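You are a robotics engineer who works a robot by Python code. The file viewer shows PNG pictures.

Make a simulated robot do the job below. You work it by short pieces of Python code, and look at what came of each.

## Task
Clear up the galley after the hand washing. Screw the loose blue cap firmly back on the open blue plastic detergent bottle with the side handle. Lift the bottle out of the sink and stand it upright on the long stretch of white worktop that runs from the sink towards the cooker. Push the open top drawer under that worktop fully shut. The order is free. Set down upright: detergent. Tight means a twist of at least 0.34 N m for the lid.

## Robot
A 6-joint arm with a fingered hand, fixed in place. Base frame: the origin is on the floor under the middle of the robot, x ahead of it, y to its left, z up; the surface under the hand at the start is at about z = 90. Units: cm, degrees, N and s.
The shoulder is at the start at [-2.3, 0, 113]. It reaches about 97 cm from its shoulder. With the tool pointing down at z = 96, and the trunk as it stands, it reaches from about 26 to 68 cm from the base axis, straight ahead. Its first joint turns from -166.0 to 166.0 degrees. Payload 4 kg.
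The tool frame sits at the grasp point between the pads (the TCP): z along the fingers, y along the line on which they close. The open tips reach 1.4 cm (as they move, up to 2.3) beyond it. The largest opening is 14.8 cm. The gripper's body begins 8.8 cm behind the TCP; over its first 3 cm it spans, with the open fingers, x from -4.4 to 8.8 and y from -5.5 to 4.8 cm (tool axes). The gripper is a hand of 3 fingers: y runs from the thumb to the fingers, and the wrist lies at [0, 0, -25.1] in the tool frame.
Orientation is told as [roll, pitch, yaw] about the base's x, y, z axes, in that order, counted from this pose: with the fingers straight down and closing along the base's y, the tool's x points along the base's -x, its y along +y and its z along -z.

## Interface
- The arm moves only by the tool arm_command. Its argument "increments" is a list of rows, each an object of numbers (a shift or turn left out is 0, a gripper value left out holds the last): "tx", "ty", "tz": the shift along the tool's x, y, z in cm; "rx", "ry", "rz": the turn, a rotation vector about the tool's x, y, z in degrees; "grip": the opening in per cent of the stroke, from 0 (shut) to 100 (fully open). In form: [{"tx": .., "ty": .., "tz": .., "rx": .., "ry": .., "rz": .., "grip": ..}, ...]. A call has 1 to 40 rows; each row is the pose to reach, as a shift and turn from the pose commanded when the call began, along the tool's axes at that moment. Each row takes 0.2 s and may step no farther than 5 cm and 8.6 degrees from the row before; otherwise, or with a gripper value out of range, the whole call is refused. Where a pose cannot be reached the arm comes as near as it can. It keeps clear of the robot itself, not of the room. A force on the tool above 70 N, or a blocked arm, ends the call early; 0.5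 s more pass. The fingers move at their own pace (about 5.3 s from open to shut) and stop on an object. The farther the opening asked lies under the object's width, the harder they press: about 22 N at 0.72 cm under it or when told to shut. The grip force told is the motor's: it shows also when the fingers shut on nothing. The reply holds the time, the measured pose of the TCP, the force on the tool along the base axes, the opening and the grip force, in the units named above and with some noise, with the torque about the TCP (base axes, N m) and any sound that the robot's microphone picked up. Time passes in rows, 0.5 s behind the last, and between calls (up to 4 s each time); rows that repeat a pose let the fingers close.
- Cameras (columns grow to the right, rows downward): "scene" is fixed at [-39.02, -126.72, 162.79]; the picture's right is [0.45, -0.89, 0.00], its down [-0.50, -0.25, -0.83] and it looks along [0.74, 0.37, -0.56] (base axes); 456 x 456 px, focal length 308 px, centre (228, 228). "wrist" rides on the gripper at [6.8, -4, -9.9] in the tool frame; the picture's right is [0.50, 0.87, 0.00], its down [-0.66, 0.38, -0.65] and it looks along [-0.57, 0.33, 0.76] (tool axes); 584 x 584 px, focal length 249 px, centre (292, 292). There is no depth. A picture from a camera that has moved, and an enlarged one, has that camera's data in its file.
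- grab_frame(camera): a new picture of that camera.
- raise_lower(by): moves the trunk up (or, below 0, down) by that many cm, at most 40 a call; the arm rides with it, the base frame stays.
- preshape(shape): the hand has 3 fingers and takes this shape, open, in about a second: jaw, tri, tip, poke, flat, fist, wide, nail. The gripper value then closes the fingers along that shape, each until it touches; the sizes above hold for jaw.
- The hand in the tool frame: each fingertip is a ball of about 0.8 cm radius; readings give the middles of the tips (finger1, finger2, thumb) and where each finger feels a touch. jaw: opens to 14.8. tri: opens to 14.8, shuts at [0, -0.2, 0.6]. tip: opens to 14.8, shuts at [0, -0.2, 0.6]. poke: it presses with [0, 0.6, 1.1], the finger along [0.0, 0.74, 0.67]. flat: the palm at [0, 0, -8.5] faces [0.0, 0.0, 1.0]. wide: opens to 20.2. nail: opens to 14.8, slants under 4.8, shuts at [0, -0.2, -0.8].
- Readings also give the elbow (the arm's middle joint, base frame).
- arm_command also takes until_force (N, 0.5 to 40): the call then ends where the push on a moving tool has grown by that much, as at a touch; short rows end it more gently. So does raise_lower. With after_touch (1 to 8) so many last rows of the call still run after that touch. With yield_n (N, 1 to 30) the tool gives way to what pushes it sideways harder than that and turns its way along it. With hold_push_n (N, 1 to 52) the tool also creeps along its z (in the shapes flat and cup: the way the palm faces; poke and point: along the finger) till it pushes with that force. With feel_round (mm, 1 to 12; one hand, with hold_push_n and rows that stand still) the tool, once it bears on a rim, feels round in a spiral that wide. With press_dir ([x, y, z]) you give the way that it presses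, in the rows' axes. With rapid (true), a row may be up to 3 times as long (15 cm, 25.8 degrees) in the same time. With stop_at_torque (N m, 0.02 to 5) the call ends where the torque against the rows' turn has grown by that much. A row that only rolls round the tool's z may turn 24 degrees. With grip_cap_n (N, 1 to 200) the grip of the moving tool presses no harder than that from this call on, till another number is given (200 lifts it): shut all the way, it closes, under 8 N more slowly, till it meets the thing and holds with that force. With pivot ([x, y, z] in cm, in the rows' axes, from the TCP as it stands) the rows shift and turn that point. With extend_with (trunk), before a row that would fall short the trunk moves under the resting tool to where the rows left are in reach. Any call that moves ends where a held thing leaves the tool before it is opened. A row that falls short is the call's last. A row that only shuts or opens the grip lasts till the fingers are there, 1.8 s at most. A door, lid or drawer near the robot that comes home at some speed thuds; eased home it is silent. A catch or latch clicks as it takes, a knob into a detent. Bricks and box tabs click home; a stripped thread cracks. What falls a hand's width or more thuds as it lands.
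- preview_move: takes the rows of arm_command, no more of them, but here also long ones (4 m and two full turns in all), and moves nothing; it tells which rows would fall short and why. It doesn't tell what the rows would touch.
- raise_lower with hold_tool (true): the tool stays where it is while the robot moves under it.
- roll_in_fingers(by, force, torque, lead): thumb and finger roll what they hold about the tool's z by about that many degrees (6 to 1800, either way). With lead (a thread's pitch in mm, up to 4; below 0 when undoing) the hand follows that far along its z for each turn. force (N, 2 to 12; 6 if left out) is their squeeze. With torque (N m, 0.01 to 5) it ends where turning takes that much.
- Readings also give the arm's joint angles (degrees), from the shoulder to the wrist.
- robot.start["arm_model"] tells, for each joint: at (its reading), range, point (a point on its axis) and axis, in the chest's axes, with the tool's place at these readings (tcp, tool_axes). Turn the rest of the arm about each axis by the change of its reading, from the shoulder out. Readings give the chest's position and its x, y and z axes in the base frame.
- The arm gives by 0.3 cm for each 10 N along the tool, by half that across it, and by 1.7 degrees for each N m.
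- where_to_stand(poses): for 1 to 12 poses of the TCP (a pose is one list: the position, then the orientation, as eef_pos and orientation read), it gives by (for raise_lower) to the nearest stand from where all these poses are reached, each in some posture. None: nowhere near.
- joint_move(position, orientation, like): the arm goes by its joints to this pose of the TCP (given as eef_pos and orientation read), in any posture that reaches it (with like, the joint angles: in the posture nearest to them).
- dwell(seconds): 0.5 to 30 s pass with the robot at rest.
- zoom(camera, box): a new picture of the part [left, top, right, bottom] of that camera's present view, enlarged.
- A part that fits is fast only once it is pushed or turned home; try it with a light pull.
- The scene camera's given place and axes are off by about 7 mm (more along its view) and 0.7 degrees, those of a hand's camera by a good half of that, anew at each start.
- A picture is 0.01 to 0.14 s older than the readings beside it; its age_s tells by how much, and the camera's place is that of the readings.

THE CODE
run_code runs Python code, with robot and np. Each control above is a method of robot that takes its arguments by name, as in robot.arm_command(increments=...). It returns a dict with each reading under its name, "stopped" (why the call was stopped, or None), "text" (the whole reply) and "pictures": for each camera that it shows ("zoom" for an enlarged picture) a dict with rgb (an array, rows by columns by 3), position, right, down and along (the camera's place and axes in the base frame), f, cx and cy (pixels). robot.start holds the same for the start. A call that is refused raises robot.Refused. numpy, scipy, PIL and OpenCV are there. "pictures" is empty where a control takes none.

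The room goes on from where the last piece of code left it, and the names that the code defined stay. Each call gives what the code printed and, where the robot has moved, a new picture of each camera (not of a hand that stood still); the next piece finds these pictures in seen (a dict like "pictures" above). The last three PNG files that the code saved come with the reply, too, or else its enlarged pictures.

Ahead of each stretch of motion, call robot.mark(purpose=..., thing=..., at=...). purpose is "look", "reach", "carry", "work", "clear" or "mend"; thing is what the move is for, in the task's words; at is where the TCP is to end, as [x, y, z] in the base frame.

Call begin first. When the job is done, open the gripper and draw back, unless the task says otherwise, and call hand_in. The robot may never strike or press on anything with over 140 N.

Request:
begin()

```text
The code runs in /workdir/runs/start0.
time_s: 0.0
eef_pos: [41.1, -28.26, 122.53]
orientation: [0.0, -0.1, 0.0]
ft_force: [-0.5, 0.6, 0.9]
wrist_torque: [-0.02, 0.0, -0.04]
width: 14.76
grasp_force: 0.0
shape: jaw
fingertips: [[7.09, 4.07, 0.6], [-7.1, 4.12, 0.62], [-0.04, -8.25, 0.51]]
joint angles: [36.2, 15.1, 0.0, 73.4, 4.4, 85.6, -126.3]
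elbow: [12.79, -7.95, 146.59]
trunk travel left (down, up): [-27.9, 3.8]
chest position: [-5.29, -0.02, 113.4]
chest axes: [[0.9918, 0.0, -0.1277], [0.0, 1.0, 0.0], [0.1277, 0.0, 0.9918]]
at 0 s; pictures: scene, wrist
```

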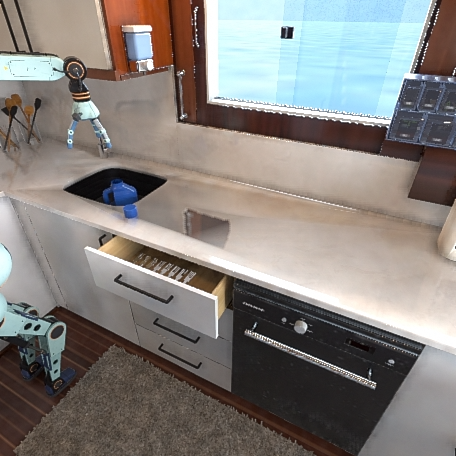

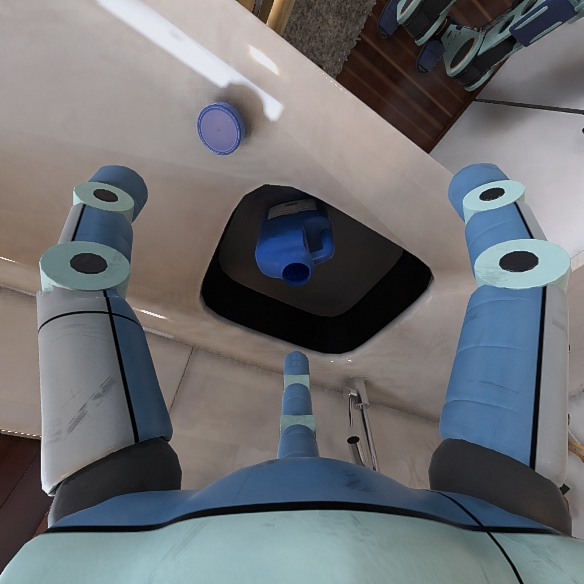

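```python
s=robot.start
for k,v in s.items():
    if k not in('pictures',): print(k, v)
for c,p in s['pictures'].items():
    print(c,{k:v for k,v in p.items() if k!='rgb'})
z1=robot.zoom(camera='scene',box=[60,140,180,260])
z2=robot.zoom(camera='scene',box=[70,210,250,390])
z3=robot.zoom(camera='wrist',box=[170,80,400,310])
```

```text
stopped None
text time_s: 0.0
eef_pos: [41.1, -28.26, 122.53]
orientation: [0.0, -0.1, 0.0]
ft_force: [-0.5, 0.6, 0.9]
wrist_torque: [-0.02, 0.0, -0.04]
width: 14.76
grasp_force: 0.0
shape: jaw
fingertips: [[7.09, 4.07, 0.6], [-7.1, 4.12, 0.62], [-0.04, -8.25, 0.51]]
joint angles: [36.2, 15.1, 0.0, 73.4, 4.4, 85.6, -126.3]
elbow: [12.79, -7.95, 146.59]
trunk travel left (down, up): [-27.9, 3.8]
chest position: [-5.29, -0.02, 113.4]
chest axes: [[0.9918, 0.0, -0.1277], [0.0, 1.0, 0.0], [0.1277, 0.0, 0.9918]]
time_s 0.0
eef_pos [41.1, -28.26, 122.53]
orientation [0.0, -0.1, 0.0]
ft_force [-0.5, 0.6, 0.9]
wrist_torque [-0.02, 0.0, -0.04]
width 14.76
grasp_force 0.0
shape jaw
fingertips [[7.09, 4.07, 0.6], [-7.1, 4.12, 0.62], [-0.04, -8.25, 0.51]]
joint angles [36.2, 15.1, 0.0, 73.4, 4.4, 85.6, -126.3]
elbow [12.79, -7.95, 146.59]
trunk travel left (down, up) [-27.9, 3.8]
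chest position [-5.29, -0.02, 113.4]
chest axes [[0.9918, 0.0, -0.1277], [0.0, 1.0, 0.0], [0.1277, 0.0, 0.9918]]
arm_model {'at': [36.21, 15.13, 0.0, 73.35, 4.37, 85.56, -126.34], 'range': [[-164.0, 164.0], [-84.0, 118.0], [0.0, 0.0], [2.0, 147.0], [-164.0, 164.0], [-115.0, 115.0], [-172.0, 172.0]], 'point': [[3.0, 0.0, -16.75], [3.0, 0.0, 0.0], [5.37, -1.73, 10.84], [13.85, -7.94, 35.15], [22.69, -14.41, 39.24], [41.64, -28.29, 39.87], [42.54, -28.29, 32.93]], 'axis': [[0.0, 0.0, -1.0], [0.5907, 0.8069, 0.0], [0.0, 0.0, 0.0], [0.5907, 0.8069, 0.0], [0.8066, -0.5905, 0.0265], [0.5873, 0.8057, 0.0762], [0.1286, 0.0, -0.9917]], 'slides': [False, False, False, False, False, False, False], 'tcp': [44.87, -28.29, 15.01], 'tool_axes': [[-0.9917, -0.0003, -0.1286], [-0.0003, 1.0, 0.0], [0.1286, 0.0, -0.9917]]}
scene {'position': array([ -39.02, -126.72,  162.79]), 'right': array([ 0.4474, -0.8943,  0.    ]), 'down': array([-0.5024, -0.2514, -0.8273]), 'along': array([ 0.7398,  0.3702, -0.5618]), 'f': 308.1, 'cx': 228.0, 'cy': 228.0, 'age_s': 0.058}
wrist {'position': array([ 34.22, -32.3 , 132.37]), 'right': array([-0.5012,  0.8654, -0.0009]), 'down': array([0.6538, 0.3794, 0.6547]), 'along': array([ 0.5669,  0.3275, -0.7559]), 'f': 249.4, 'cx': 292.0, 'cy': 292.0, 'age_s': 0.021}
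at 0 s; pictures: 002_zoom.png, 003_zoom.png, 004_zoom.png
```

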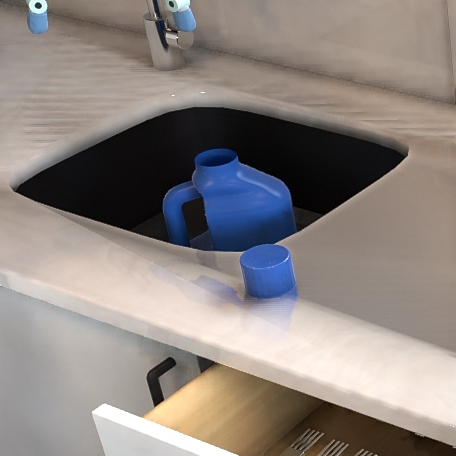

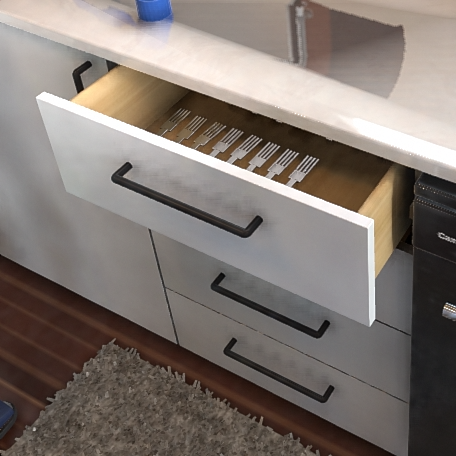

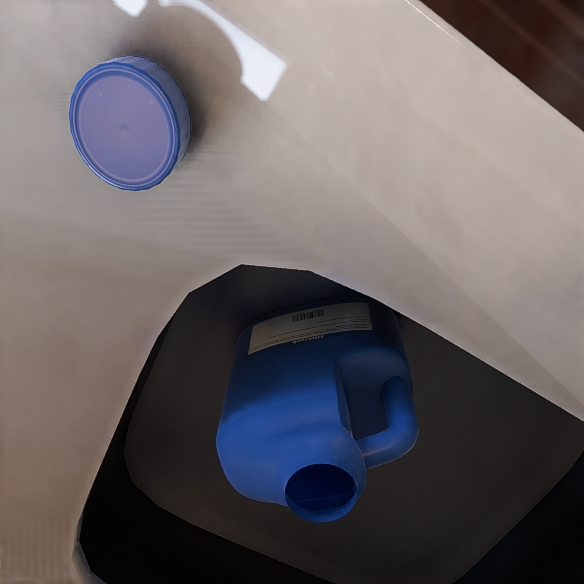

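```python
from PIL import Image, ImageDraw
import cv2
from scipy.spatial.transform import Rotation as Rot
def P(z): 
    return list(z['pictures'].values())[0]
def ray(p,u,v):
    d=np.array(p['along'])+np.array(p['right'])*(u-p['cx'])/p['f']+np.array(p['down'])*(v-p['cy'])/p['f']
    return np.array(p['position'],float),d/np.linalg.norm(d)
def onz(p,u,v,z):
    o,d=ray(p,u,v); return o+d*(z-o[2])/d[2]
def proj(p,X):
    q=np.array(X,float)-p['position']
    a=q@p['along']
    return np.stack([p['cx']+p['f']*(q@p['right'])/a,p['cy']+p['f']*(q@p['down'])/a],-1)
def tri(*obs):
    A=np.zeros((3,3));b=np.zeros(3);R=[]
    for p,u,v in obs:
        o,d=ray(p,u,v);M=np.eye(3)-np.outer(d,d);A+=M;b+=M@o;R.append((o,M))
    X=np.linalg.solve(A,b)
    return X,[round(float(np.linalg.norm(M@(X-o))),2) for o,M in R]
def save(p,name,gain=1.0,gamma=1.0):
    im=(np.clip((np.array(p['rgb'])/255.)**gamma*gain,0,1)*255).astype(np.uint8)
    Image.fromarray(im).save(name)
np.set_printoptions(precision=2,suppress=True)
print({k:v for k,v in P(z1).items() if k!='rgb'})
print('neck',tri((P(z1),216,157),(P(z3),321,493)))
print('cap top',tri((P(z1),265,256),(P(z3),123,128)))
zs_cap=P(robot.zoom(camera='scene',box=[96,164,152,220]))
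zw_cap=P(robot.zoom(camera='wrist',box=[172,80,270,178]))
zw_bot=P(robot.zoom(camera='wrist',box=[242,188,348,294]))
save(zs_cap,'a.png',1,0.8);save(zw_cap,'b.png');save(zw_bot,'c.png',1,0.6)
```

```text
{'position': array([ -39.02, -126.72,  162.79]), 'right': array([ 0.45, -0.89,  0.  ]), 'down': array([-0.5 , -0.25, -0.83]), 'along': array([ 0.74,  0.37, -0.56]), 'f': 1170.6, 'cx': 638.4, 'cy': 334.4, 'age_s': 0.058}
neck (array([ 56.31, -19.33,  98.69]), [0.65, 0.65])
cap top (array([ 43.62, -37.94,  95.98]), [0.49, 0.49])
at 0 s; pictures: a.png, b.png, c.png
```

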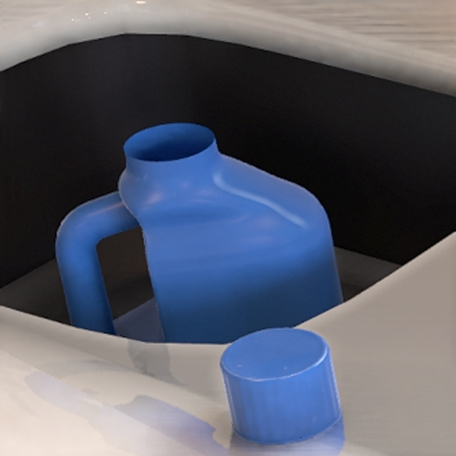

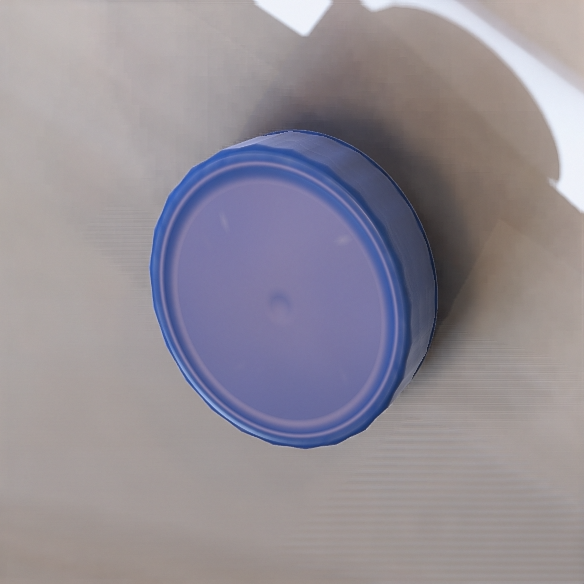

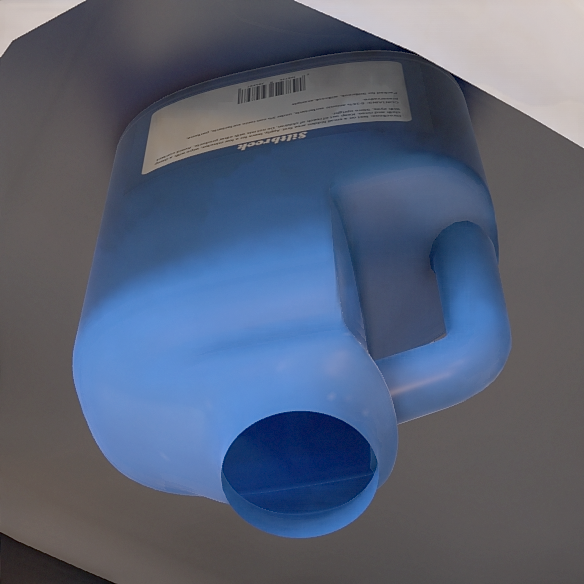

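```python
from scipy.optimize import least_squares
def fitc(p,pts,z):
    X=np.array([onz(p,u,v,z)[:2] for u,v in pts])
    r=least_squares(lambda a:np.linalg.norm(X-a[:2],axis=1)-a[2],[*X.mean(0),2])
    return r.x,np.abs(r.fun).max()
capw=[(150,272),(155,228),(190,170),(222,150),(255,144),(295,152),(350,185),(395,250),(411,330),(395,390),(350,438),(305,448),(230,425),(170,352)]
caps=[(220,363),(235,341),(275,328),(310,332),(329,347),(318,366),(280,378),(240,378)]
neckw=[(221,470),(235,437),(265,417),(300,411),(345,422),(372,450),(379,478),(365,515),(335,534),(300,539),(260,529),(232,503)]
necks=[(124,149),(140,131),(175,123),(205,126),(215,136),(200,152),(165,161),(135,159)]
for z in (94,94.5,95,95.5,96):
    print(z,fitc(zw_cap,capw,z),fitc(zs_cap,caps,z))
for z in (97,98,99):
    print(z,fitc(zw_bot,neckw,z),fitc(zs_cap,necks,z))
S=s['pictures']['scene'];W0=s['pictures']['wrist']
for z in (90,91,92):
    print(z,'cap base', fitc(zs_cap,[(233,428),(250,441),(280,445),(315,438),(335,424),(341,412)],z), fitc(zw_cap,[(265,134),(300,130),(350,146),(395,187),(425,240),(437,300),(430,345),(415,376)],z))
print('edge wrist',[onz(W0,u,v,90) for u,v in [(240,3),(335,80),(430,153)]])
print('edge scene',[onz(S,u,v,90) for u,v in [(10,193),(100,225),(240,273),(440,340)]])
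print('back scene',[onz(S,u,v,90) for u,v in [(130,160),(240,182),(430,225)]])
print('sink wrist',[onz(W0,u,v,90) for u,v in [(265,184),(245,196),(200,292),(205,312),(330,353),(355,348),(434,280),(425,262),(293,187)]])
print('sink scene',[onz(P(z1),u,v,90) for u,v in [(12,188),(60,150),(195,106),(408,152),(290,240),(215,250)]])
# fingertips
def Rm(o):
    return Rot.from_euler('xyz',o,degrees=True).as_matrix()@np.diag([-1,1,-1])
for t in s['fingertips']:
    X=np.array(s['eef_pos'])+Rm(s['orientation'])@t
    print(X,proj(S,X),proj(W0,X))
zz=P(robot.zoom(camera='scene',box=[50,90,126,166]))
for t in s['fingertips']:
    X=np.array(s['eef_pos'])+Rm(s['orientation'])@t
    print(proj(zz,X))
```

```text
94 (array([ 43.72, -37.82,   2.81]), np.float64(0.035705729847851586)) (array([ 46.61, -35.43,   2.84]), np.float64(0.14125683048654514))
94.5 (array([ 43.6 , -37.75,   2.78]), np.float64(0.035240447981768064)) (array([ 45.99, -36.09,   2.81]), np.float64(0.14023010533429803))
95 (array([ 43.47, -37.68,   2.74]), np.float64(0.034775166107503974)) (array([ 45.36, -36.76,   2.79]), np.float64(0.13920338026026835))
95.5 (array([ 43.35, -37.61,   2.7 ]), np.float64(0.034309884245372846)) (array([ 44.74, -37.42,   2.77]), np.float64(0.13817665510062183))
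96 (array([ 43.22, -37.54,   2.67]), np.float64(0.03384460237989817)) (array([ 44.12, -38.08,   2.75]), np.float64(0.13714992994324282))
97 (array([ 56.82, -18.31,   2.56]), np.float64(0.09272942823680186)) (array([ 59.55, -16.58,   2.66]), np.float64(0.05047385907973734))
98 (array([ 56.18, -18.71,   2.48]), np.float64(0.09010773104765768)) (array([ 58.05, -18.25,   2.61]), np.float64(0.04970666258396905))
99 (array([ 55.54, -19.1 ,   2.41]), np.float64(0.08748603389436616)) (array([ 56.55, -19.93,   2.57]), np.float64(0.04893946608565791))
90 cap base (array([ 46.55, -35.49,   2.87]), np.float64(0.07283568531298368)) (array([ 43.9 , -37.89,   2.93]), np.float64(0.018277876782002878))
91 cap base (array([ 45.37, -36.74,   2.84]), np.float64(0.07183505759497866)) (array([ 43.67, -37.76,   2.86]), np.float64(0.01784648952286938))
92 cap base (array([ 44.2 , -37.99,   2.8 ]), np.float64(0.0708344298835355)) (array([ 43.44, -37.62,   2.79]), np.float64(0.01741510231011123))
edge wrist [array([ 31.81, -40.49,  90.  ]), array([ 31.79, -27.32,  90.  ]), array([31.39, -9.82, 90.  ])]
edge scene [array([35.71, 33.78, 90.  ]), array([ 34.44, -28.9 ,  90.  ]), array([ 33.9 , -94.87,  90.  ]), array([  33.98, -155.12,   90.  ])]
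back scene [array([96.95,  9.59, 90.  ]), array([ 99.2 , -64.79,  90.  ]), array([  97.43, -154.81,   90.  ])]
sink wrist [array([ 48.  , -29.47,  90.  ]), array([ 51.45, -31.53,  90.  ]), array([ 76.38, -31.84,  90.  ]), array([ 82.08, -28.92,  90.  ]), array([80.47,  6.96, 90.  ]), array([75.06, 11.61, 90.  ]), array([47.67, 10.83, 90.  ]), array([45.43,  5.41, 90.  ]), array([ 46.12, -25.27,  90.  ])]
sink scene [array([50.43, 13.07, 90.  ]), array([61.84, 16.96, 90.  ]), array([82.49, 11.08, 90.  ]), array([ 83.73, -28.29,  90.  ]), array([ 56.13, -30.18,  90.  ]), array([ 50.01, -23.54,  90.  ])]
[ 34.01 -24.19 121.92] [ 69.81 151.2 ] [462.41 198.75]
[ 48.2  -24.14 121.92] [ 98.55 140.09] [292.86 364.77]
[ 41.14 -36.51 122.02] [108.57 150.12] [121.15 199.43]
[118.96 367.24]
[291.36 300.58]
[351.51 360.75]
at 0 s; pictures: 008_zoom.png
```

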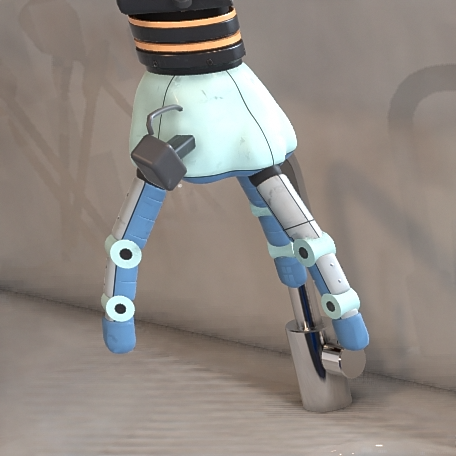

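```python
za=P(robot.zoom(camera='scene',box=[0,0,200,200]))
zb=P(robot.zoom(camera='wrist',box=[190,290,420,520]))
zc=P(robot.zoom(camera='wrist',box=[185,150,445,410]))
save(za,'a.png');save(zb,'b.png',1,0.8);save(zc,'c.png',1,0.5)
```

```text
at 0 s; pictures: a.png, b.png, c.png
```

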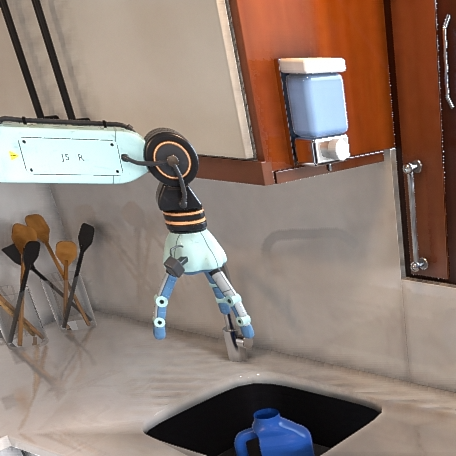

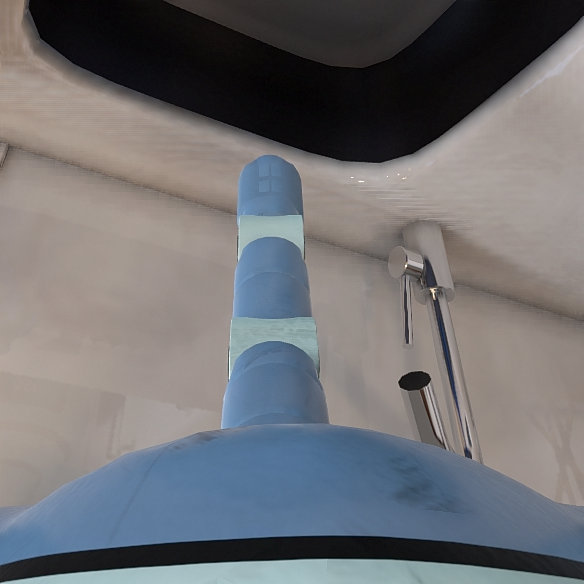

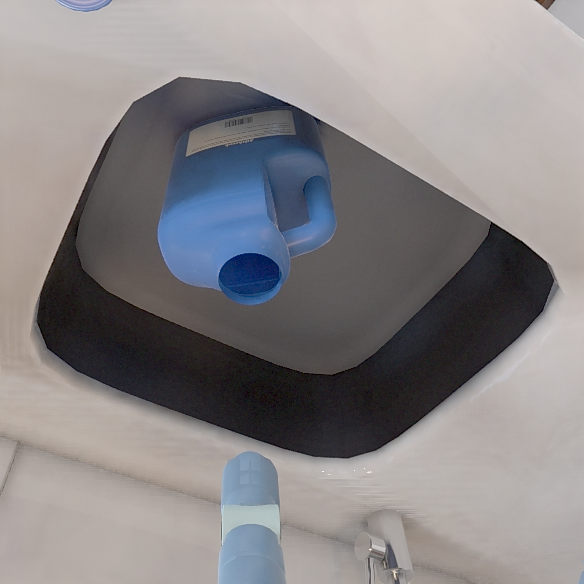

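```python
def adj(p,a):
    R=Rot.from_rotvec(np.radians(a[:3])).as_matrix()
    q=dict(p); 
    for k in('right','down','along'): q[k]=R@np.array(p[k])
    q['position']=np.array(p['position'])+a[3:6]
    return q
tips=[np.array(s['eef_pos'])+Rm(s['orientation'])@t for t in s['fingertips']]
def res(a):
    r=[]
    for X,uv in zip(tips,[(121,342),(293,277),(354,339)]):
        r+=list((proj(adj(zz,a),X)-uv)/3)
    r+=list((fitc(adj(zs_cap,a),[(233,428),(250,441),(280,445),(315,438),(335,424),(341,412)],90)[0][:2]-[43.9,-37.89])/0.5)
    r+=list((fitc(adj(zs_cap,a),caps,a[6])[0][:2]-fitc(zw_cap,capw,a[6])[0][:2])/0.5)
    r+=list((fitc(adj(zs_cap,a),necks,a[7])[0][:2]-fitc(zw_bot,neckw,a[7])[0][:2])/0.5)
    r+=list(a[:3]/0.6)+list(a[3:6]/0.7)
    return np.array(r)
sol=least_squares(res,[0,0,0,0,0,0,94,97]);A=sol.x;print(A,sol.fun)
Sa=adj(S,A);zaa=adj(za,A);z2a=adj(P(z2),A)
def onx(p,u,v,x):
    o,d=ray(p,u,v); return o+d*(x-o[0])/d[0]
def ony(p,u,v,y):
    o,d=ray(p,u,v); return o+d*(y-o[1])/d[1]
print('edge',[onz(Sa,u,v,90) for u,v in [(10,193),(100,225),(240,273),(440,340)]])
print('back',[onz(Sa,u,v,90) for u,v in [(130,160),(240,182),(430,225)]], [onz(zb,u,v,90) for u,v in [(10,147),(200,205),(560,310)]])
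c=onx(zaa,385,160,95);print('cupboard back corner',c,'front corner',onz(zaa,265,185,c[2]),ony(zaa,265,185,c[1]),'door',ony(zaa,250,158,c[1]+1))
print('dispenser',ony(zaa,300,162,c[1]),ony(zaa,280,60,c[1]),ony(zaa,348,147,c[1]-8))
print('tap base',onz(zb,425,228,90),onz(zaa,238,358,90))
print('sink floor', [ (z,onz(zc,330,375,z),onz(zc,80,255,z),onz(zc,490,228,z),onz(zw_bot,340,53,z),onz(zw_bot,150,105,z)) for z in (72,74,76)])
```

```text
[-0.38  0.43  0.15 -0.29 -0.23 -0.02 94.24 96.19] [ 0.05  0.22  0.11 -0.14 -0.15 -0.68  0.33  0.8   0.17 -0.11  0.31 -0.2
 -0.63  0.71  0.25 -0.42 -0.33 -0.02]
edge [array([32.83, 29.73, 90.  ]), array([ 32.15, -31.02,  90.  ]), array([ 32.22, -95.73,  90.  ]), array([  32.85, -155.5 ,   90.  ])]
back [array([92.26,  5.7 , 90.  ]), array([ 95.5 , -66.36,  90.  ]), array([  95.1 , -154.84,   90.  ])] [array([ 97.58, -27.27,  90.  ]), array([97.49, -4.01, 90.  ]), array([96.03, 56.23, 90.  ])]
cupboard back corner [ 95.   -27.59 140.7 ] front corner [ 61.01 -26.4  140.7 ] [ 59.82 -27.59 140.97] door [ 58.55 -26.59 145.25]
dispenser [ 69.38 -27.59 143.41] [ 68.45 -27.59 158.92] [ 73.54 -35.59 145.84]
tap base [87.87 23.15 90.  ] [88.72 23.02 90.  ]
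sink floor [(72, array([82.47, 11.76, 72.  ]), array([ 80.43, -29.64,  72.  ]), array([50.83, 13.3 , 72.  ]), array([ 52.02, -18.79,  72.  ]), array([ 58.27, -24.95,  72.  ])), (74, array([80.88, 10.3 , 74.  ]), array([ 78.9 , -29.73,  74.  ]), array([50.28, 11.79, 74.  ]), array([ 51.43, -19.24,  74.  ]), array([ 57.48, -25.19,  74.  ])), (76, array([79.28,  8.84, 76.  ]), array([ 77.37, -29.82,  76.  ]), array([49.73, 10.28, 76.  ]), array([ 50.84, -19.69,  76.  ]), array([ 56.68, -25.43,  76.  ]))]
at 0 s; pictures: none, as the robot has not moved
```

```python
from scipy.spatial.transform import Slerp
from scipy.interpolate import PchipInterpolator
last=dict(s)
def Ori(R): return Rot.from_matrix(R@np.diag([-1,1,-1])).as_euler('xyz',degrees=True)
def show(r):
    print({k:r.get(k) for k in('time_s','stopped','eef_pos','orientation','ft_force','wrist_torque','width','grasp_force','joint angles')})
def mkrows(way,n,grip=None,p0=None,R0=None,ease=True,gspan=(0,1),g0=None):
    """way: list of (pos, ori) passed on one smooth path"""
    p0=np.array(last['eef_pos'] if p0 is None else p0,float); R0=Rm(last['orientation']) if R0 is None else R0
    ps=[p0]+[np.array(w[0],float) for w in way]
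    Rs=[R0]+[(Rm(w[1]) if np.ndim(w[1])==1 else w[1]) for w in way]
    rv=[Rot.from_matrix(R0.T@R).as_rotvec(degrees=True) for R in Rs]
    d=[0]+[max(np.linalg.norm(ps[i+1]-ps[i]),0.4*np.degrees(Rot.from_matrix(Rs[i].T@Rs[i+1]).magnitude()),1e-3) for i in range(len(way))]
    u=np.cumsum(d);u=u/u[-1]
    fp=PchipInterpolator(u,np.array(ps));fr=PchipInterpolator(u,np.array(rv))
    rows=[]
    if g0 is None: g0=last['width']/14.8*100
    for i in range(1,n+1):
        t=i/n
        if ease:
            a=0.3; vm=1/(1-a)
            e=vm*t*t/(2*a) if t<a else (1-vm*(1-t)**2/(2*a) if t>1-a else vm*(t-a/2))
        else: e=t
        T=R0.T@(fp(e)-p0); r=fr(e)
        row=dict(tx=T[0],ty=T[1],tz=T[2],rx=r[0],ry=r[1],rz=r[2])
        if grip is not None:
            k=np.clip((t-gspan[0])/(gspan[1]-gspan[0]),0,1)
            row['grip']=float(np.clip(g0+(grip-g0)*k,0,100))
        rows.append({k:round(float(v),3) for k,v in row.items()})
    return rows
def cmd(rows,**kw):
    global last
    r=robot.arm_command(increments=rows,**kw); last=r; show(r); return r
rows=mkrows([([43.7,-37.8,101],[0,0,0])],13,grip=60)
print(robot.preview_move(increments=rows)['text'])
robot.mark(purpose='reach',thing='blue cap',at=[43.7,-37.8,93.4])
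r1=cmd(rows)
print(r1['text'])
```

```text
every row is in reach
fingertips at the last pose, as now bent (base frame): [[36.6, -33.7, 100.4], [50.8, -33.7, 100.4], [43.7, -46.0, 100.4]]
{'time_s': 3.1, 'stopped': None, 'eef_pos': [43.75, -37.82, 101.07], 'orientation': [0.0, 0.0, 0.0], 'ft_force': [-0.8, -0.5, 0.9], 'wrist_torque': [0.01, -0.01, 0.02], 'width': 8.83, 'grasp_force': 0.1, 'joint angles': [40.7, 35.1, 0.0, 77.2, 5.5, 62.2, -133.0]}
time_s: 3.1
eef_pos: [43.75, -37.82, 101.07]
orientation: [0.0, 0.0, 0.0]
ft_force: [-0.8, -0.5, 0.9]
wrist_torque: [0.01, -0.01, 0.02]
width: 8.83
grasp_force: 0.1
shape: jaw
fingertips: [[4.51, 2.62, 0.6], [-4.47, 2.67, 0.6], [0.08, -5.28, 0.62]]
joint angles: [40.7, 35.1, 0.0, 77.2, 5.5, 62.2, -133.0]
elbow: [19.78, -16.27, 138.78]
joints allow a turn about the tool's z of: [300.0, -40.0]
trunk travel left (down, up): [-27.9, 3.8]
chest position: [-5.29, -0.01, 113.4]
chest axes: [[0.9918, 0.0, -0.1276], [0.0, 1.0, -0.0001], [0.1276, 0.0001, 0.9918]]
at 3 s; pictures: scene, wrist
```

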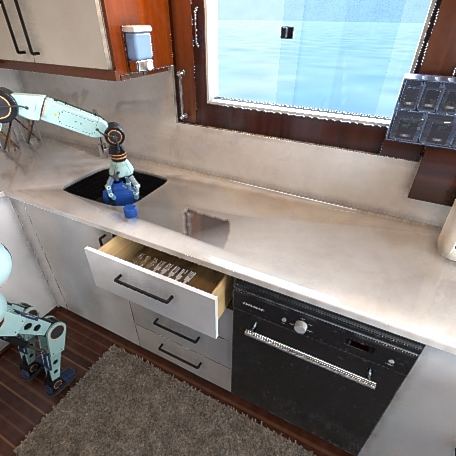

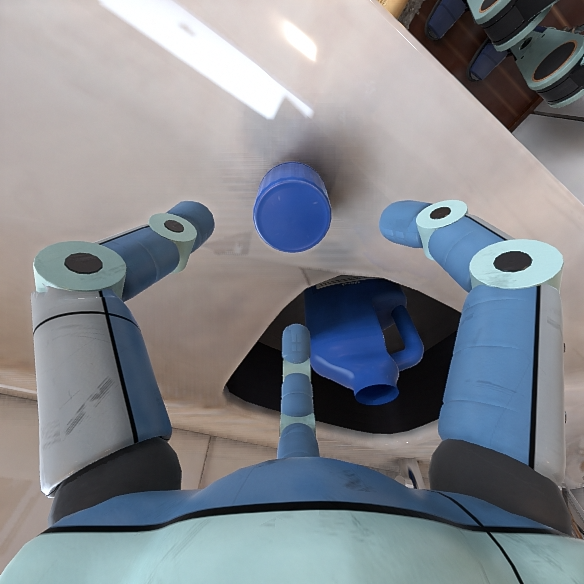

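```python
W1=seen['wrist']
z1cap=P(robot.zoom(camera='wrist',box=[237,152,347,262]))
z1bot=P(robot.zoom(camera='wrist',box=[295,272,435,412]))
z1s=P(robot.zoom(camera='scene',box=[86,150,162,226]))
save(z1cap,'a.png');save(z1bot,'b.png',1,0.6);save(z1s,'c.png')
```

```text
at 3 s; pictures: a.png, b.png, c.png
```

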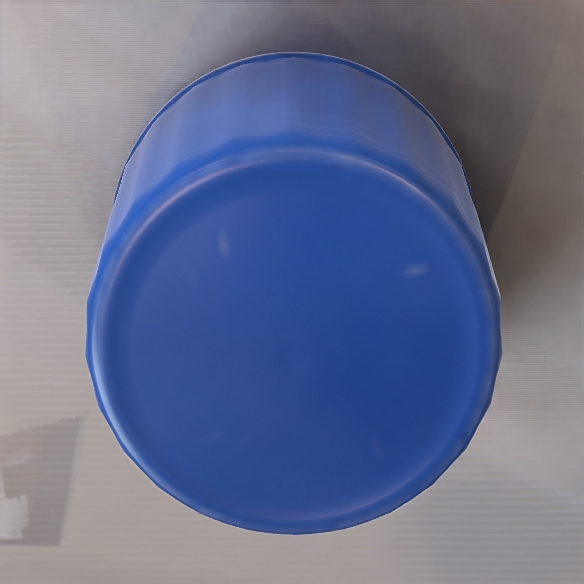

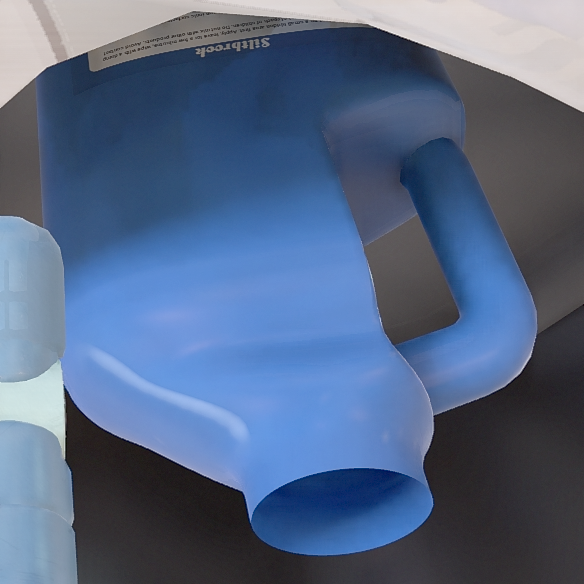

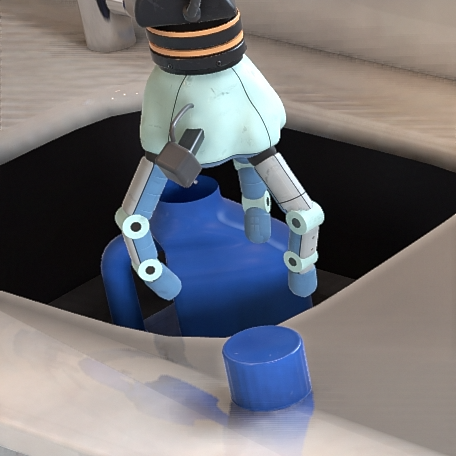

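```python
capw1=[(86,352),(88,300),(125,212),(180,164),(250,138),(292,131),(350,136),(420,175),(475,240),(501,320),(491,402),(440,480),(370,521),(295,534),(210,518),(135,463)]
capb1=[(116,195),(140,138),(190,85),(245,58),(295,52),(350,60),(410,93),(450,143),(470,195)]
capb0=[(265,134),(300,130),(350,146),(395,187),(425,240),(437,300),(430,345),(415,376)]
neck1=[(250,522),(265,495),(305,475),(360,467),(405,474),(428,488),(434,503),(420,526),(380,547),(325,556),(280,550),(257,537)]
for z in (93.5,94,94.3,94.6,95):
    print(z,fitc(zw_cap,capw,z),fitc(z1cap,capw1,z))
for z in (89.5,90,90.5,91):
    print(z,fitc(zw_cap,capb0,z),fitc(z1cap,capb1,z))
for z in (95.5,96,96.3,96.6,97):
    print(z,fitc(zw_bot,neckw,z),fitc(z1bot,neck1,z))
print('specks',tri((zw_cap,224,220),(z1cap,223,245)),tri((zw_cap,343,240),(z1cap,414,271)))
print('label corner',tri((zw_bot,142,175),(z1bot,90,72)))
print('handle inner corner',tri((zw_bot,446,336),(z1bot,460,319)),'handle foot',tri((zw_bot,431,262),(z1bot,401,178)))
```

```text
93.5 (array([ 43.84, -37.9 ,   2.85]), np.float64(0.0361710117116254)) (array([ 43.72, -37.89,   2.89]), np.float64(0.05083018083505131))
94 (array([ 43.72, -37.82,   2.81]), np.float64(0.035705729847851586)) (array([ 43.52, -38.  ,   2.81]), np.float64(0.04936870352604439))
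94.3 (array([ 43.64, -37.78,   2.79]), np.float64(0.03542656072550354)) (array([ 43.41, -38.07,   2.76]), np.float64(0.04849181714552975))
94.6 (array([ 43.57, -37.74,   2.77]), np.float64(0.03514739160566904)) (array([ 43.29, -38.14,   2.71]), np.float64(0.04761493075615908))
95 (array([ 43.47, -37.68,   2.74]), np.float64(0.034775166107503974)) (array([ 43.13, -38.23,   2.64]), np.float64(0.0464457489104535))
89.5 (array([ 44.01, -37.95,   2.96]), np.float64(0.018493570376321156)) (array([ 43.76, -37.87,   2.91]), np.float64(0.012936625076231056))
90 (array([ 43.9 , -37.89,   2.93]), np.float64(0.018277876782002878)) (array([ 43.59, -37.96,   2.84]), np.float64(0.012634226180009644))
90.5 (array([ 43.78, -37.82,   2.89]), np.float64(0.018062183153520373)) (array([ 43.43, -38.06,   2.77]), np.float64(0.012331827276419016))
91 (array([ 43.67, -37.76,   2.86]), np.float64(0.01784648952286938)) (array([ 43.27, -38.15,   2.7 ]), np.float64(0.012029428377447804))
95.5 (array([ 57.78, -17.72,   2.66]), np.float64(0.096661973989153)) (array([ 58.02, -17.24,   2.75]), np.float64(0.03702623856269671))
96 (array([ 57.46, -17.91,   2.63]), np.float64(0.09535112539244661)) (array([ 57.33, -18.04,   2.66]), np.float64(0.03582330683577606))
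96.3 (array([ 57.27, -18.03,   2.61]), np.float64(0.09456461624178392)) (array([ 56.92, -18.52,   2.61]), np.float64(0.035101547778134456))
96.6 (array([ 57.08, -18.15,   2.58]), np.float64(0.09377810707946876)) (array([ 56.51, -19.  ,   2.55]), np.float64(0.034379788754788976))
97 (array([ 56.82, -18.31,   2.56]), np.float64(0.09272942823680186)) (array([ 55.96, -19.64,   2.48]), np.float64(0.03341744337456909))
specks (array([ 42.91, -39.46,  93.55]), [0.05, 0.05]) (array([ 41.95, -37.12,  93.6 ]), [0.06, 0.06])
label corner (array([ 58.35, -24.72,  78.79]), [0.02, 0.02])
handle inner corner (array([ 53.39, -14.36,  90.12]), [0.11, 0.11]) handle foot (array([ 53.9 , -13.81,  83.15]), [0.03, 0.03])
at 3 s; pictures: none, as the robot has not moved
```

```python
robot.mark(purpose='reach',thing='blue cap',at=[43.65,-37.9,92.6])
rows=mkrows([([43.65,-37.9,92.6],[0,0,0])],7,grip=47)
rows+=[dict(rows[-1],grip=28),dict(rows[-1],grip=28)]
r2=cmd(rows);print(r2['text'])
```

```text
{'time_s': 6.0, 'stopped': None, 'eef_pos': [43.67, -37.9, 92.47], 'orientation': [0.0, -0.1, 0.0], 'ft_force': [-0.3, -0.8, 0.4], 'wrist_torque': [0.01, 0.01, -0.04], 'width': 5.19, 'grasp_force': 22.1, 'joint angles': [40.1, 41.3, 0.0, 80.9, 6.0, 52.3, -133.6]}
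time_s: 6.0
eef_pos: [43.67, -37.9, 92.47]
orientation: [0.0, -0.1, 0.0]
ft_force: [-0.3, -0.8, 0.4]
mean force: [0.09, -0.03, 0.02]
wrist_torque: [0.01, 0.01, -0.04]
width: 5.19
grasp_force: 22.1
shape: jaw
fingertips: [[2.82, 1.68, 0.48], [-2.86, 1.71, 0.55], [0.11, -3.26, 0.49]]
touch: [[2.52, 1.39, 0.5], [-2.45, 1.38, 0.5], [-0.03, -2.78, 0.49]]
joint angles: [40.1, 41.3, 0.0, 80.9, 6.0, 52.3, -133.6]
elbow: [21.89, -17.8, 135.75]
joints allow a turn about the tool's z of: [300.0, -40.0]
trunk travel left (down, up): [-27.9, 3.8]
chest position: [-5.29, -0.02, 113.4]
chest axes: [[0.9918, 0.0, -0.1277], [0.0, 1.0, 0.0], [0.1277, 0.0, 0.9918]]
at 6 s; pictures: scene, wrist
```

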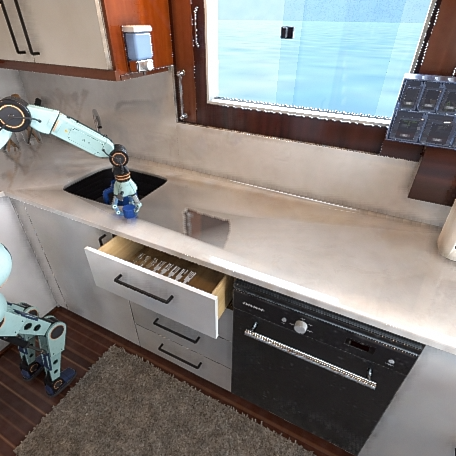

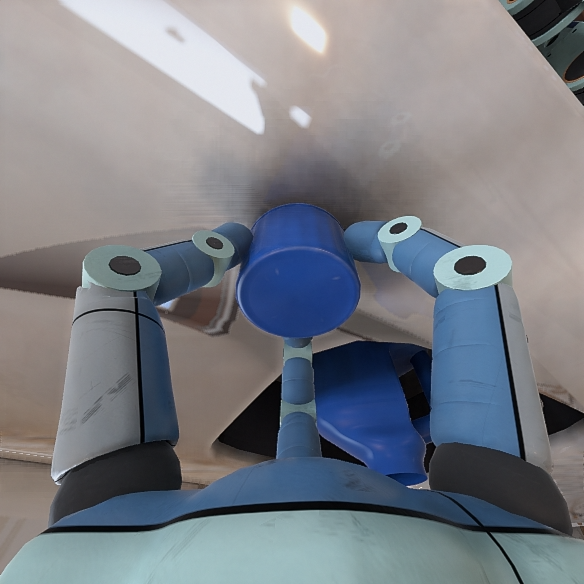

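```python
z2cap=P(robot.zoom(camera='wrist',box=[220,190,380,350]))
robot.mark(purpose='carry',thing='blue cap',at=[57.35,-18.0,98.7])
rows=mkrows([([44.3,-37.0,97.5],[0,0,3]),([50.5,-28,103],[0,0,28]),([56.6,-19.1,103],[0,0,53]),([57.35,-18.0,101.2],[0,0,56])],17)
print(robot.preview_move(increments=rows)['text'])
r3=cmd(rows+[rows[-1]]);print(r3['text'])
z3cap=P(robot.zoom(camera='wrist',box=[200,150,400,350]))
z3s=P(robot.zoom(camera='scene',box=[80,136,156,212]))
save(z2cap,'a.png',1,0.8);save(z3cap,'b.png',1,0.7);save(z3s,'c.png')
```

```text
every row is in reach
fingertips at the last pose, as now bent (base frame): [[54.3, -19.5, 100.7], [57.5, -14.6, 100.7], [60.0, -19.8, 100.7]]
{'time_s': 9.7, 'stopped': None, 'eef_pos': [57.27, -17.97, 101.34], 'orientation': [0.1, 0.0, 56.0], 'ft_force': [-0.7, 0.4, 1.1], 'wrist_torque': [-0.01, -0.02, -0.01], 'width': 5.24, 'grasp_force': 21.9, 'joint angles': [17.4, 38.0, 0.0, 68.7, 2.4, 66.4, -164.4]}
time_s: 9.7
eef_pos: [57.27, -17.97, 101.34]
orientation: [0.1, 0.0, 56.0]
ft_force: [-0.7, 0.4, 1.1]
wrist_torque: [-0.01, -0.02, -0.01]
width: 5.24
grasp_force: 21.9
shape: jaw
fingertips: [[2.82, 1.68, 0.48], [-2.86, 1.71, 0.55], [0.11, -3.26, 0.49]]
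touch: [[2.51, 1.26, 0.52], [-2.55, 1.43, 0.51], [-0.05, -2.9, 0.54]]
joint angles: [17.4, 38.0, 0.0, 68.7, 2.4, 66.4, -164.4]
elbow: [25.59, -7.91, 136.5]
joints allow a turn about the tool's z of: [330.0, 0.0]
trunk travel left (down, up): [-27.9, 3.8]
chest position: [-5.31, -0.02, 113.4]
chest axes: [[0.9918, 0.0, -0.1275], [0.0, 1.0, 0.0], [0.1275, 0.0, 0.9918]]
at 10 s; pictures: scene, wrist, a.png, b.png, c.png
```

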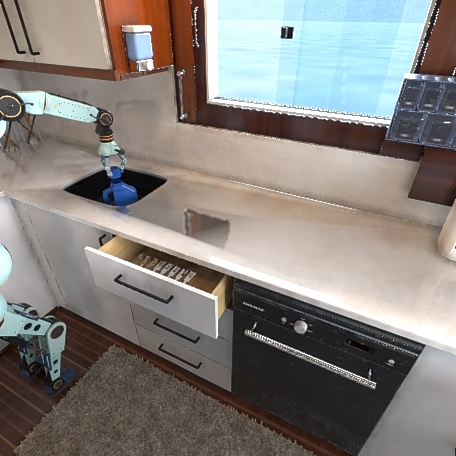

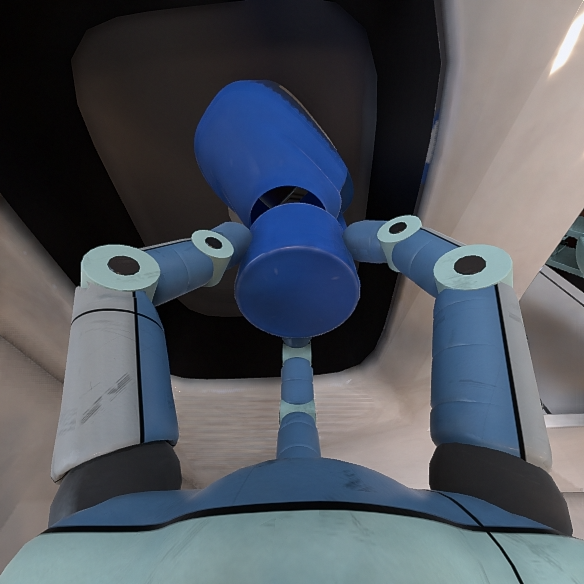

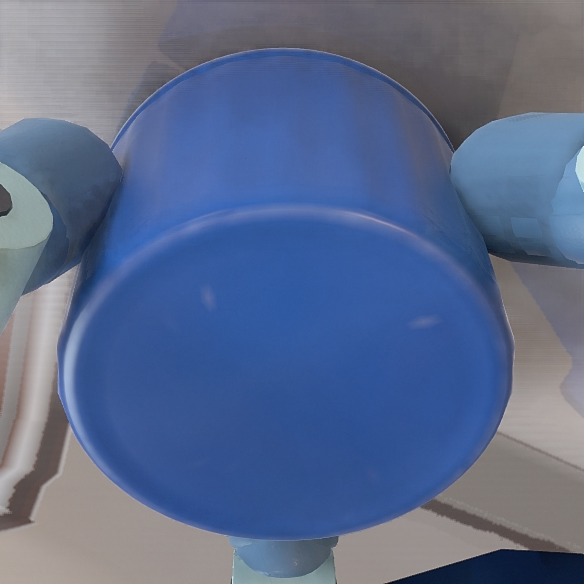

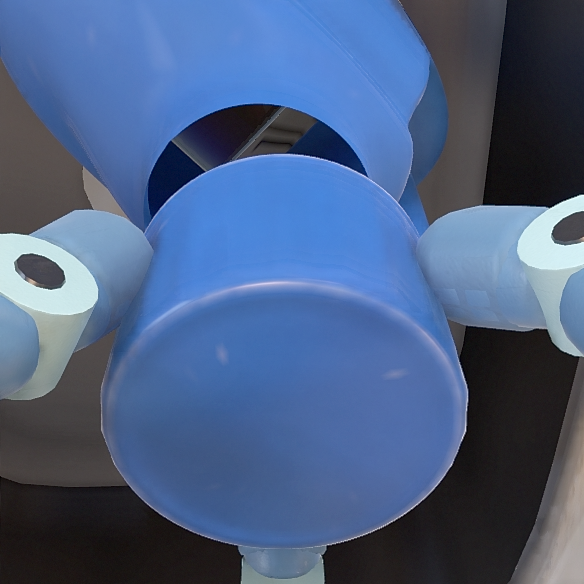

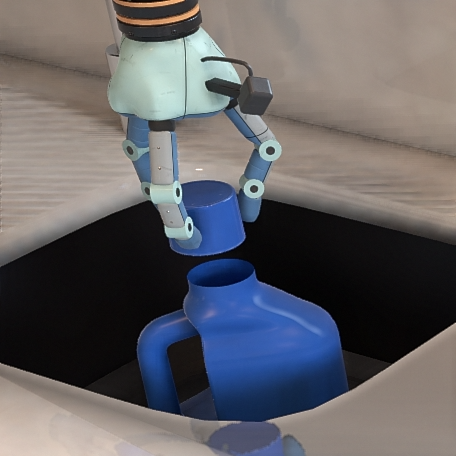

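```python
neck3=[(147,192),(152,168),(168,142),(195,120),(225,108),(260,103),(295,108),(325,122),(350,143),(366,170)]
capb3=[(146,229),(165,203),(200,175),(240,159),(280,154),(320,158),(360,173),(395,199),(415,228)]
capt3=[(101,405),(107,372),(103,430),(130,484),(180,526),(240,546),(290,549),(350,540),(410,508),(452,462),(467,425),(466,385)]
for z in (95.6,95.8,96.05,96.3):
    print(z,fitc(z3cap,neck3,z),fitc(z1bot,neck1,z)[0],fitc(zw_bot,neckw,z)[0])
for z in (98.3,98.6,98.9):
    print(z,fitc(z3cap,capb3,z))
for z in (102.2,102.5,102.8):
    print(z,fitc(z3cap,capt3,z))
# joint fit with hand-camera mounting error
def wadj(p,Rtool,a):
    return adj(p,np.r_[Rtool@a[:3],Rtool@a[3:6]])
R0_,R1_,R2_,R3_=[Rm(r['orientation']) for r in (s,r1,r2,r3)]
def cres(p,pts,c,r):
    X=np.array([onz(p,u,v,c[2])[:2] for u,v in pts]);return np.linalg.norm(X-c[:2],axis=1)-r
def res(x):
    a=x[:6];n=x[6:9];rn=x[9];c=x[10:12];zb_,zt,rb,rt=x[12:16];h=x[16:18]
    o=[]
    for p,R,pts in((zw_bot,R0_,neckw),(z1bot,R1_,neck1),(z3cap,R3_,neck3)): o+=list(cres(wadj(p,R,a),pts,n,rn)/0.08)
    for p,R,pt,pb in((zw_cap,R0_,capw,capb0),(z1cap,R1_,capw1,capb1)):
        o+=list(cres(wadj(p,R,a),pt,np.r_[c,zt],rt)/0.08)+list(cres(wadj(p,R,a),pb,np.r_[c,zb_],rb)/0.08)
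    dz=r3['eef_pos'][2]-r2['eef_pos'][2];cc=np.array(r3['eef_pos'][:2])+h
    o+=list(cres(wadj(z3cap,R3_,a),capb3,np.r_[cc,zb_+dz],rb)/0.08)+list(cres(wadj(z3cap,R3_,a),capt3,np.r_[cc,zt+dz],rt)/0.08)
    o+=list(a[:3]/0.4)+list(a[3:]/0.4)+list((h-(R3_@[0.0,0.03,0])[:2])/0.05)
    return np.array(o)
so=least_squares(res,[0]*6+[57.35,-18,96,2.6,43.65,-37.9,90,93.7,2.9,2.8,0,0]);AW=so.x[:6]
print(so.x,np.abs(so.fun).max())
z3sa=adj(z3s,A)
print('scene',proj(z3sa,so.x[6:9]),proj(z3sa,np.array(r3['eef_pos'])+[0,0,1.3]))
```

```text
95.6 (array([ 57.48, -18.42,   2.65]), np.float64(0.028561937210506816)) [ 57.88 -17.4    2.73] [ 57.72 -17.76   2.66]
95.8 (array([ 57.47, -18.51,   2.61]), np.float64(0.02819622740052319)) [ 57.61 -17.72   2.7 ] [ 57.59 -17.84   2.64]
96.05 (array([ 57.46, -18.63,   2.57]), np.float64(0.027739090122701704)) [ 57.26 -18.12   2.65] [ 57.43 -17.93   2.62]
96.3 (array([ 57.45, -18.76,   2.53]), np.float64(0.02728195285609658)) [ 56.92 -18.52   2.61] [ 57.27 -18.03   2.61]
98.3 (array([ 57.06, -17.97,   3.03]), np.float64(0.008570350465473275))
98.6 (array([ 57.05, -18.16,   2.96]), np.float64(0.008371348521720723))
98.9 (array([ 57.05, -18.35,   2.89]), np.float64(0.008172346575470169))
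102.2 (array([ 57.06, -17.78,   3.03]), np.float64(0.04751144401398788))
102.5 (array([ 57.05, -18.05,   2.93]), np.float64(0.04593124075211419))
102.8 (array([ 57.04, -18.32,   2.83]), np.float64(0.044351037487806))
[  0.46   0.54   0.    -0.61   0.15   0.    57.73 -18.08  95.66   2.62
  43.98 -38.    90.05  93.92   2.84   2.81  -0.01  -0.  ] 1.5223047136862533
scene [223.8  277.24] [200.67 198.85]
at 10 s; pictures: none, as the robot has not moved
```

```python
robot.mark(purpose='carry',thing='blue cap',at=[57.72,-18.1,97.4])
pc=np.array(r2['eef_pos']);Rc=Rm(r2['orientation'])
rows=mkrows([([57.72,-18.1,99.4],[0,0,56]),([57.72,-18.1,98.6],[0,0,56])],5,ease=False)
rows+=[mkrows([([57.72,-18.1,z],[0,0,56])],1)[0] for z in np.arange(98.4,96.1,-0.2)]
r4=cmd(rows,until_force=3);print(r4['text'])
z4cap=P(robot.zoom(camera='wrist',box=[200,150,400,350]))
z4s=P(robot.zoom(camera='scene',box=[80,136,156,212]))
save(z4cap,'b.png',1,0.7);save(z4s,'c.png')
```

```text
{'time_s': 10.6, 'stopped': "stopped in row 2: the force on the tool changed by as much as was asked; the commanded pose now lies on the row's line, as far along as the tool got", 'eef_pos': [57.27, -17.96, 101.33], 'orientation': [0.1, 0.0, 56.0], 'ft_force': [0.0, -0.6, 0.5], 'wrist_torque': [0.0, -0.01, 0.0], 'width': 5.3, 'grasp_force': 22.0, 'joint angles': [17.4, 38.0, 0.0, 68.7, 2.5, 66.4, -164.4]}
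time_s: 10.6
eef_pos: [57.27, -17.96, 101.33]
orientation: [0.1, 0.0, 56.0]
ft_force: [0.0, -0.6, 0.5]
wrist_torque: [0.0, -0.01, 0.0]
width: 5.3
grasp_force: 22.0
shape: jaw
fingertips: [[2.82, 1.68, 0.48], [-2.86, 1.71, 0.55], [0.11, -3.26, 0.49]]
touch: [[2.47, 1.39, 0.45], [-2.51, 1.38, 0.58], [-0.06, -2.75, 0.41]]
joint angles: [17.4, 38.0, 0.0, 68.7, 2.5, 66.4, -164.4]
elbow: [25.59, -7.91, 136.5]
joints allow a turn about the tool's z of: [330.0, 0.0]
trunk travel left (down, up): [-27.9, 3.8]
chest position: [-5.3, -0.02, 113.39]
chest axes: [[0.9918, 0.0, -0.1277], [0.0, 1.0, 0.0], [0.1277, 0.0, 0.9918]]
stopped in row 2: the force on the tool changed by as much as was asked; the commanded pose now lies on the row's line, as far along as the tool got
at 11 s; pictures: scene, wrist, b.png, c.png
```

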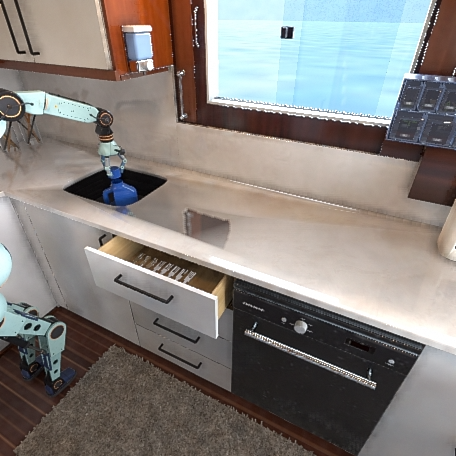

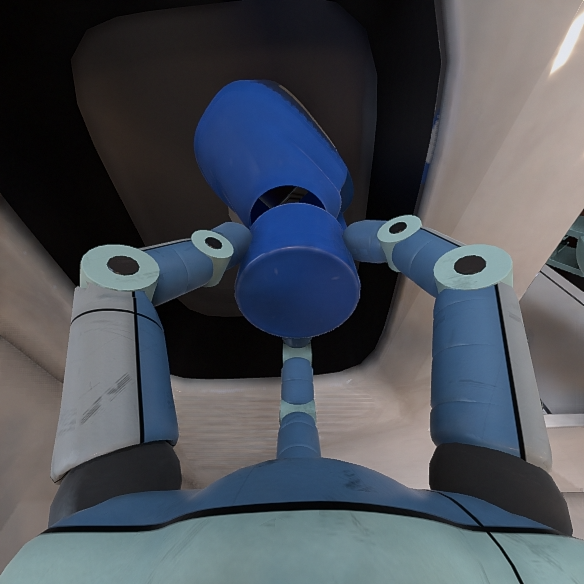

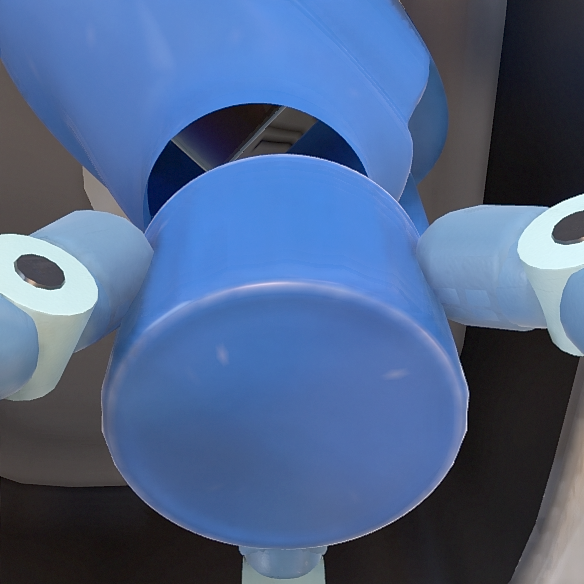

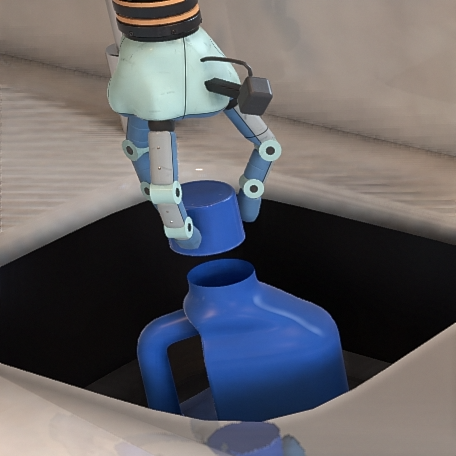

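```python
robot.mark(purpose='carry',thing='blue cap',at=[57.72,-18.1,97.4])
rows=mkrows([([57.68,-18.08,99.6],[0,0,56]),([57.68,-18.08,98.7],[0,0,56])],7,ease=False)
rows+=[mkrows([([57.68,-18.08,z],[0,0,56])],1)[0] for z in np.arange(98.5,96.1,-0.2)]
r4=cmd(rows,until_force=6);print(r4['text'])
z4cap=P(robot.zoom(camera='wrist',box=[200,150,400,350]))
z4s=P(robot.zoom(camera='scene',box=[80,136,156,212]))
save(z4cap,'b.png',1,0.7);save(z4s,'c.png')
```

```text
{'time_s': 11.6, 'stopped': "stopped in row 2: the force on the tool changed by as much as was asked; the commanded pose now lies on the row's line, as far along as the tool got", 'eef_pos': [57.38, -18.12, 101.34], 'orientation': [0.0, 0.0, 56.0], 'ft_force': [-0.8, 0.4, 2.4], 'wrist_torque': [-0.04, -0.03, -0.01], 'width': 5.32, 'grasp_force': 21.7, 'joint angles': [17.4, 38.1, 0.0, 68.5, 2.5, 66.5, -164.4]}
time_s: 11.6
eef_pos: [57.38, -18.12, 101.34]
orientation: [0.0, 0.0, 56.0]
ft_force: [-0.8, 0.4, 2.4]
wrist_torque: [-0.04, -0.03, -0.01]
width: 5.32
grasp_force: 21.7
shape: jaw
fingertips: [[2.82, 1.68, 0.48], [-2.86, 1.71, 0.55], [0.11, -3.26, 0.49]]
touch: [[2.47, 1.43, 0.46], [-2.44, 1.34, 0.49], [-0.02, -2.82, 0.54]]
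joint angles: [17.4, 38.1, 0.0, 68.5, 2.5, 66.5, -164.4]
elbow: [25.67, -7.95, 136.69]
joints allow a turn about the tool's z of: [330.0, 0.0]
trunk travel left (down, up): [-27.9, 3.8]
chest position: [-5.31, -0.01, 113.39]
chest axes: [[0.9918, 0.0, -0.1276], [0.0, 1.0, -0.0001], [0.1276, 0.0001, 0.9918]]
stopped in row 2: the force on the tool changed by as much as was asked; the commanded pose now lies on the row's line, as far along as the tool got
at 12 s; pictures: scene, wrist, b.png, c.png
```

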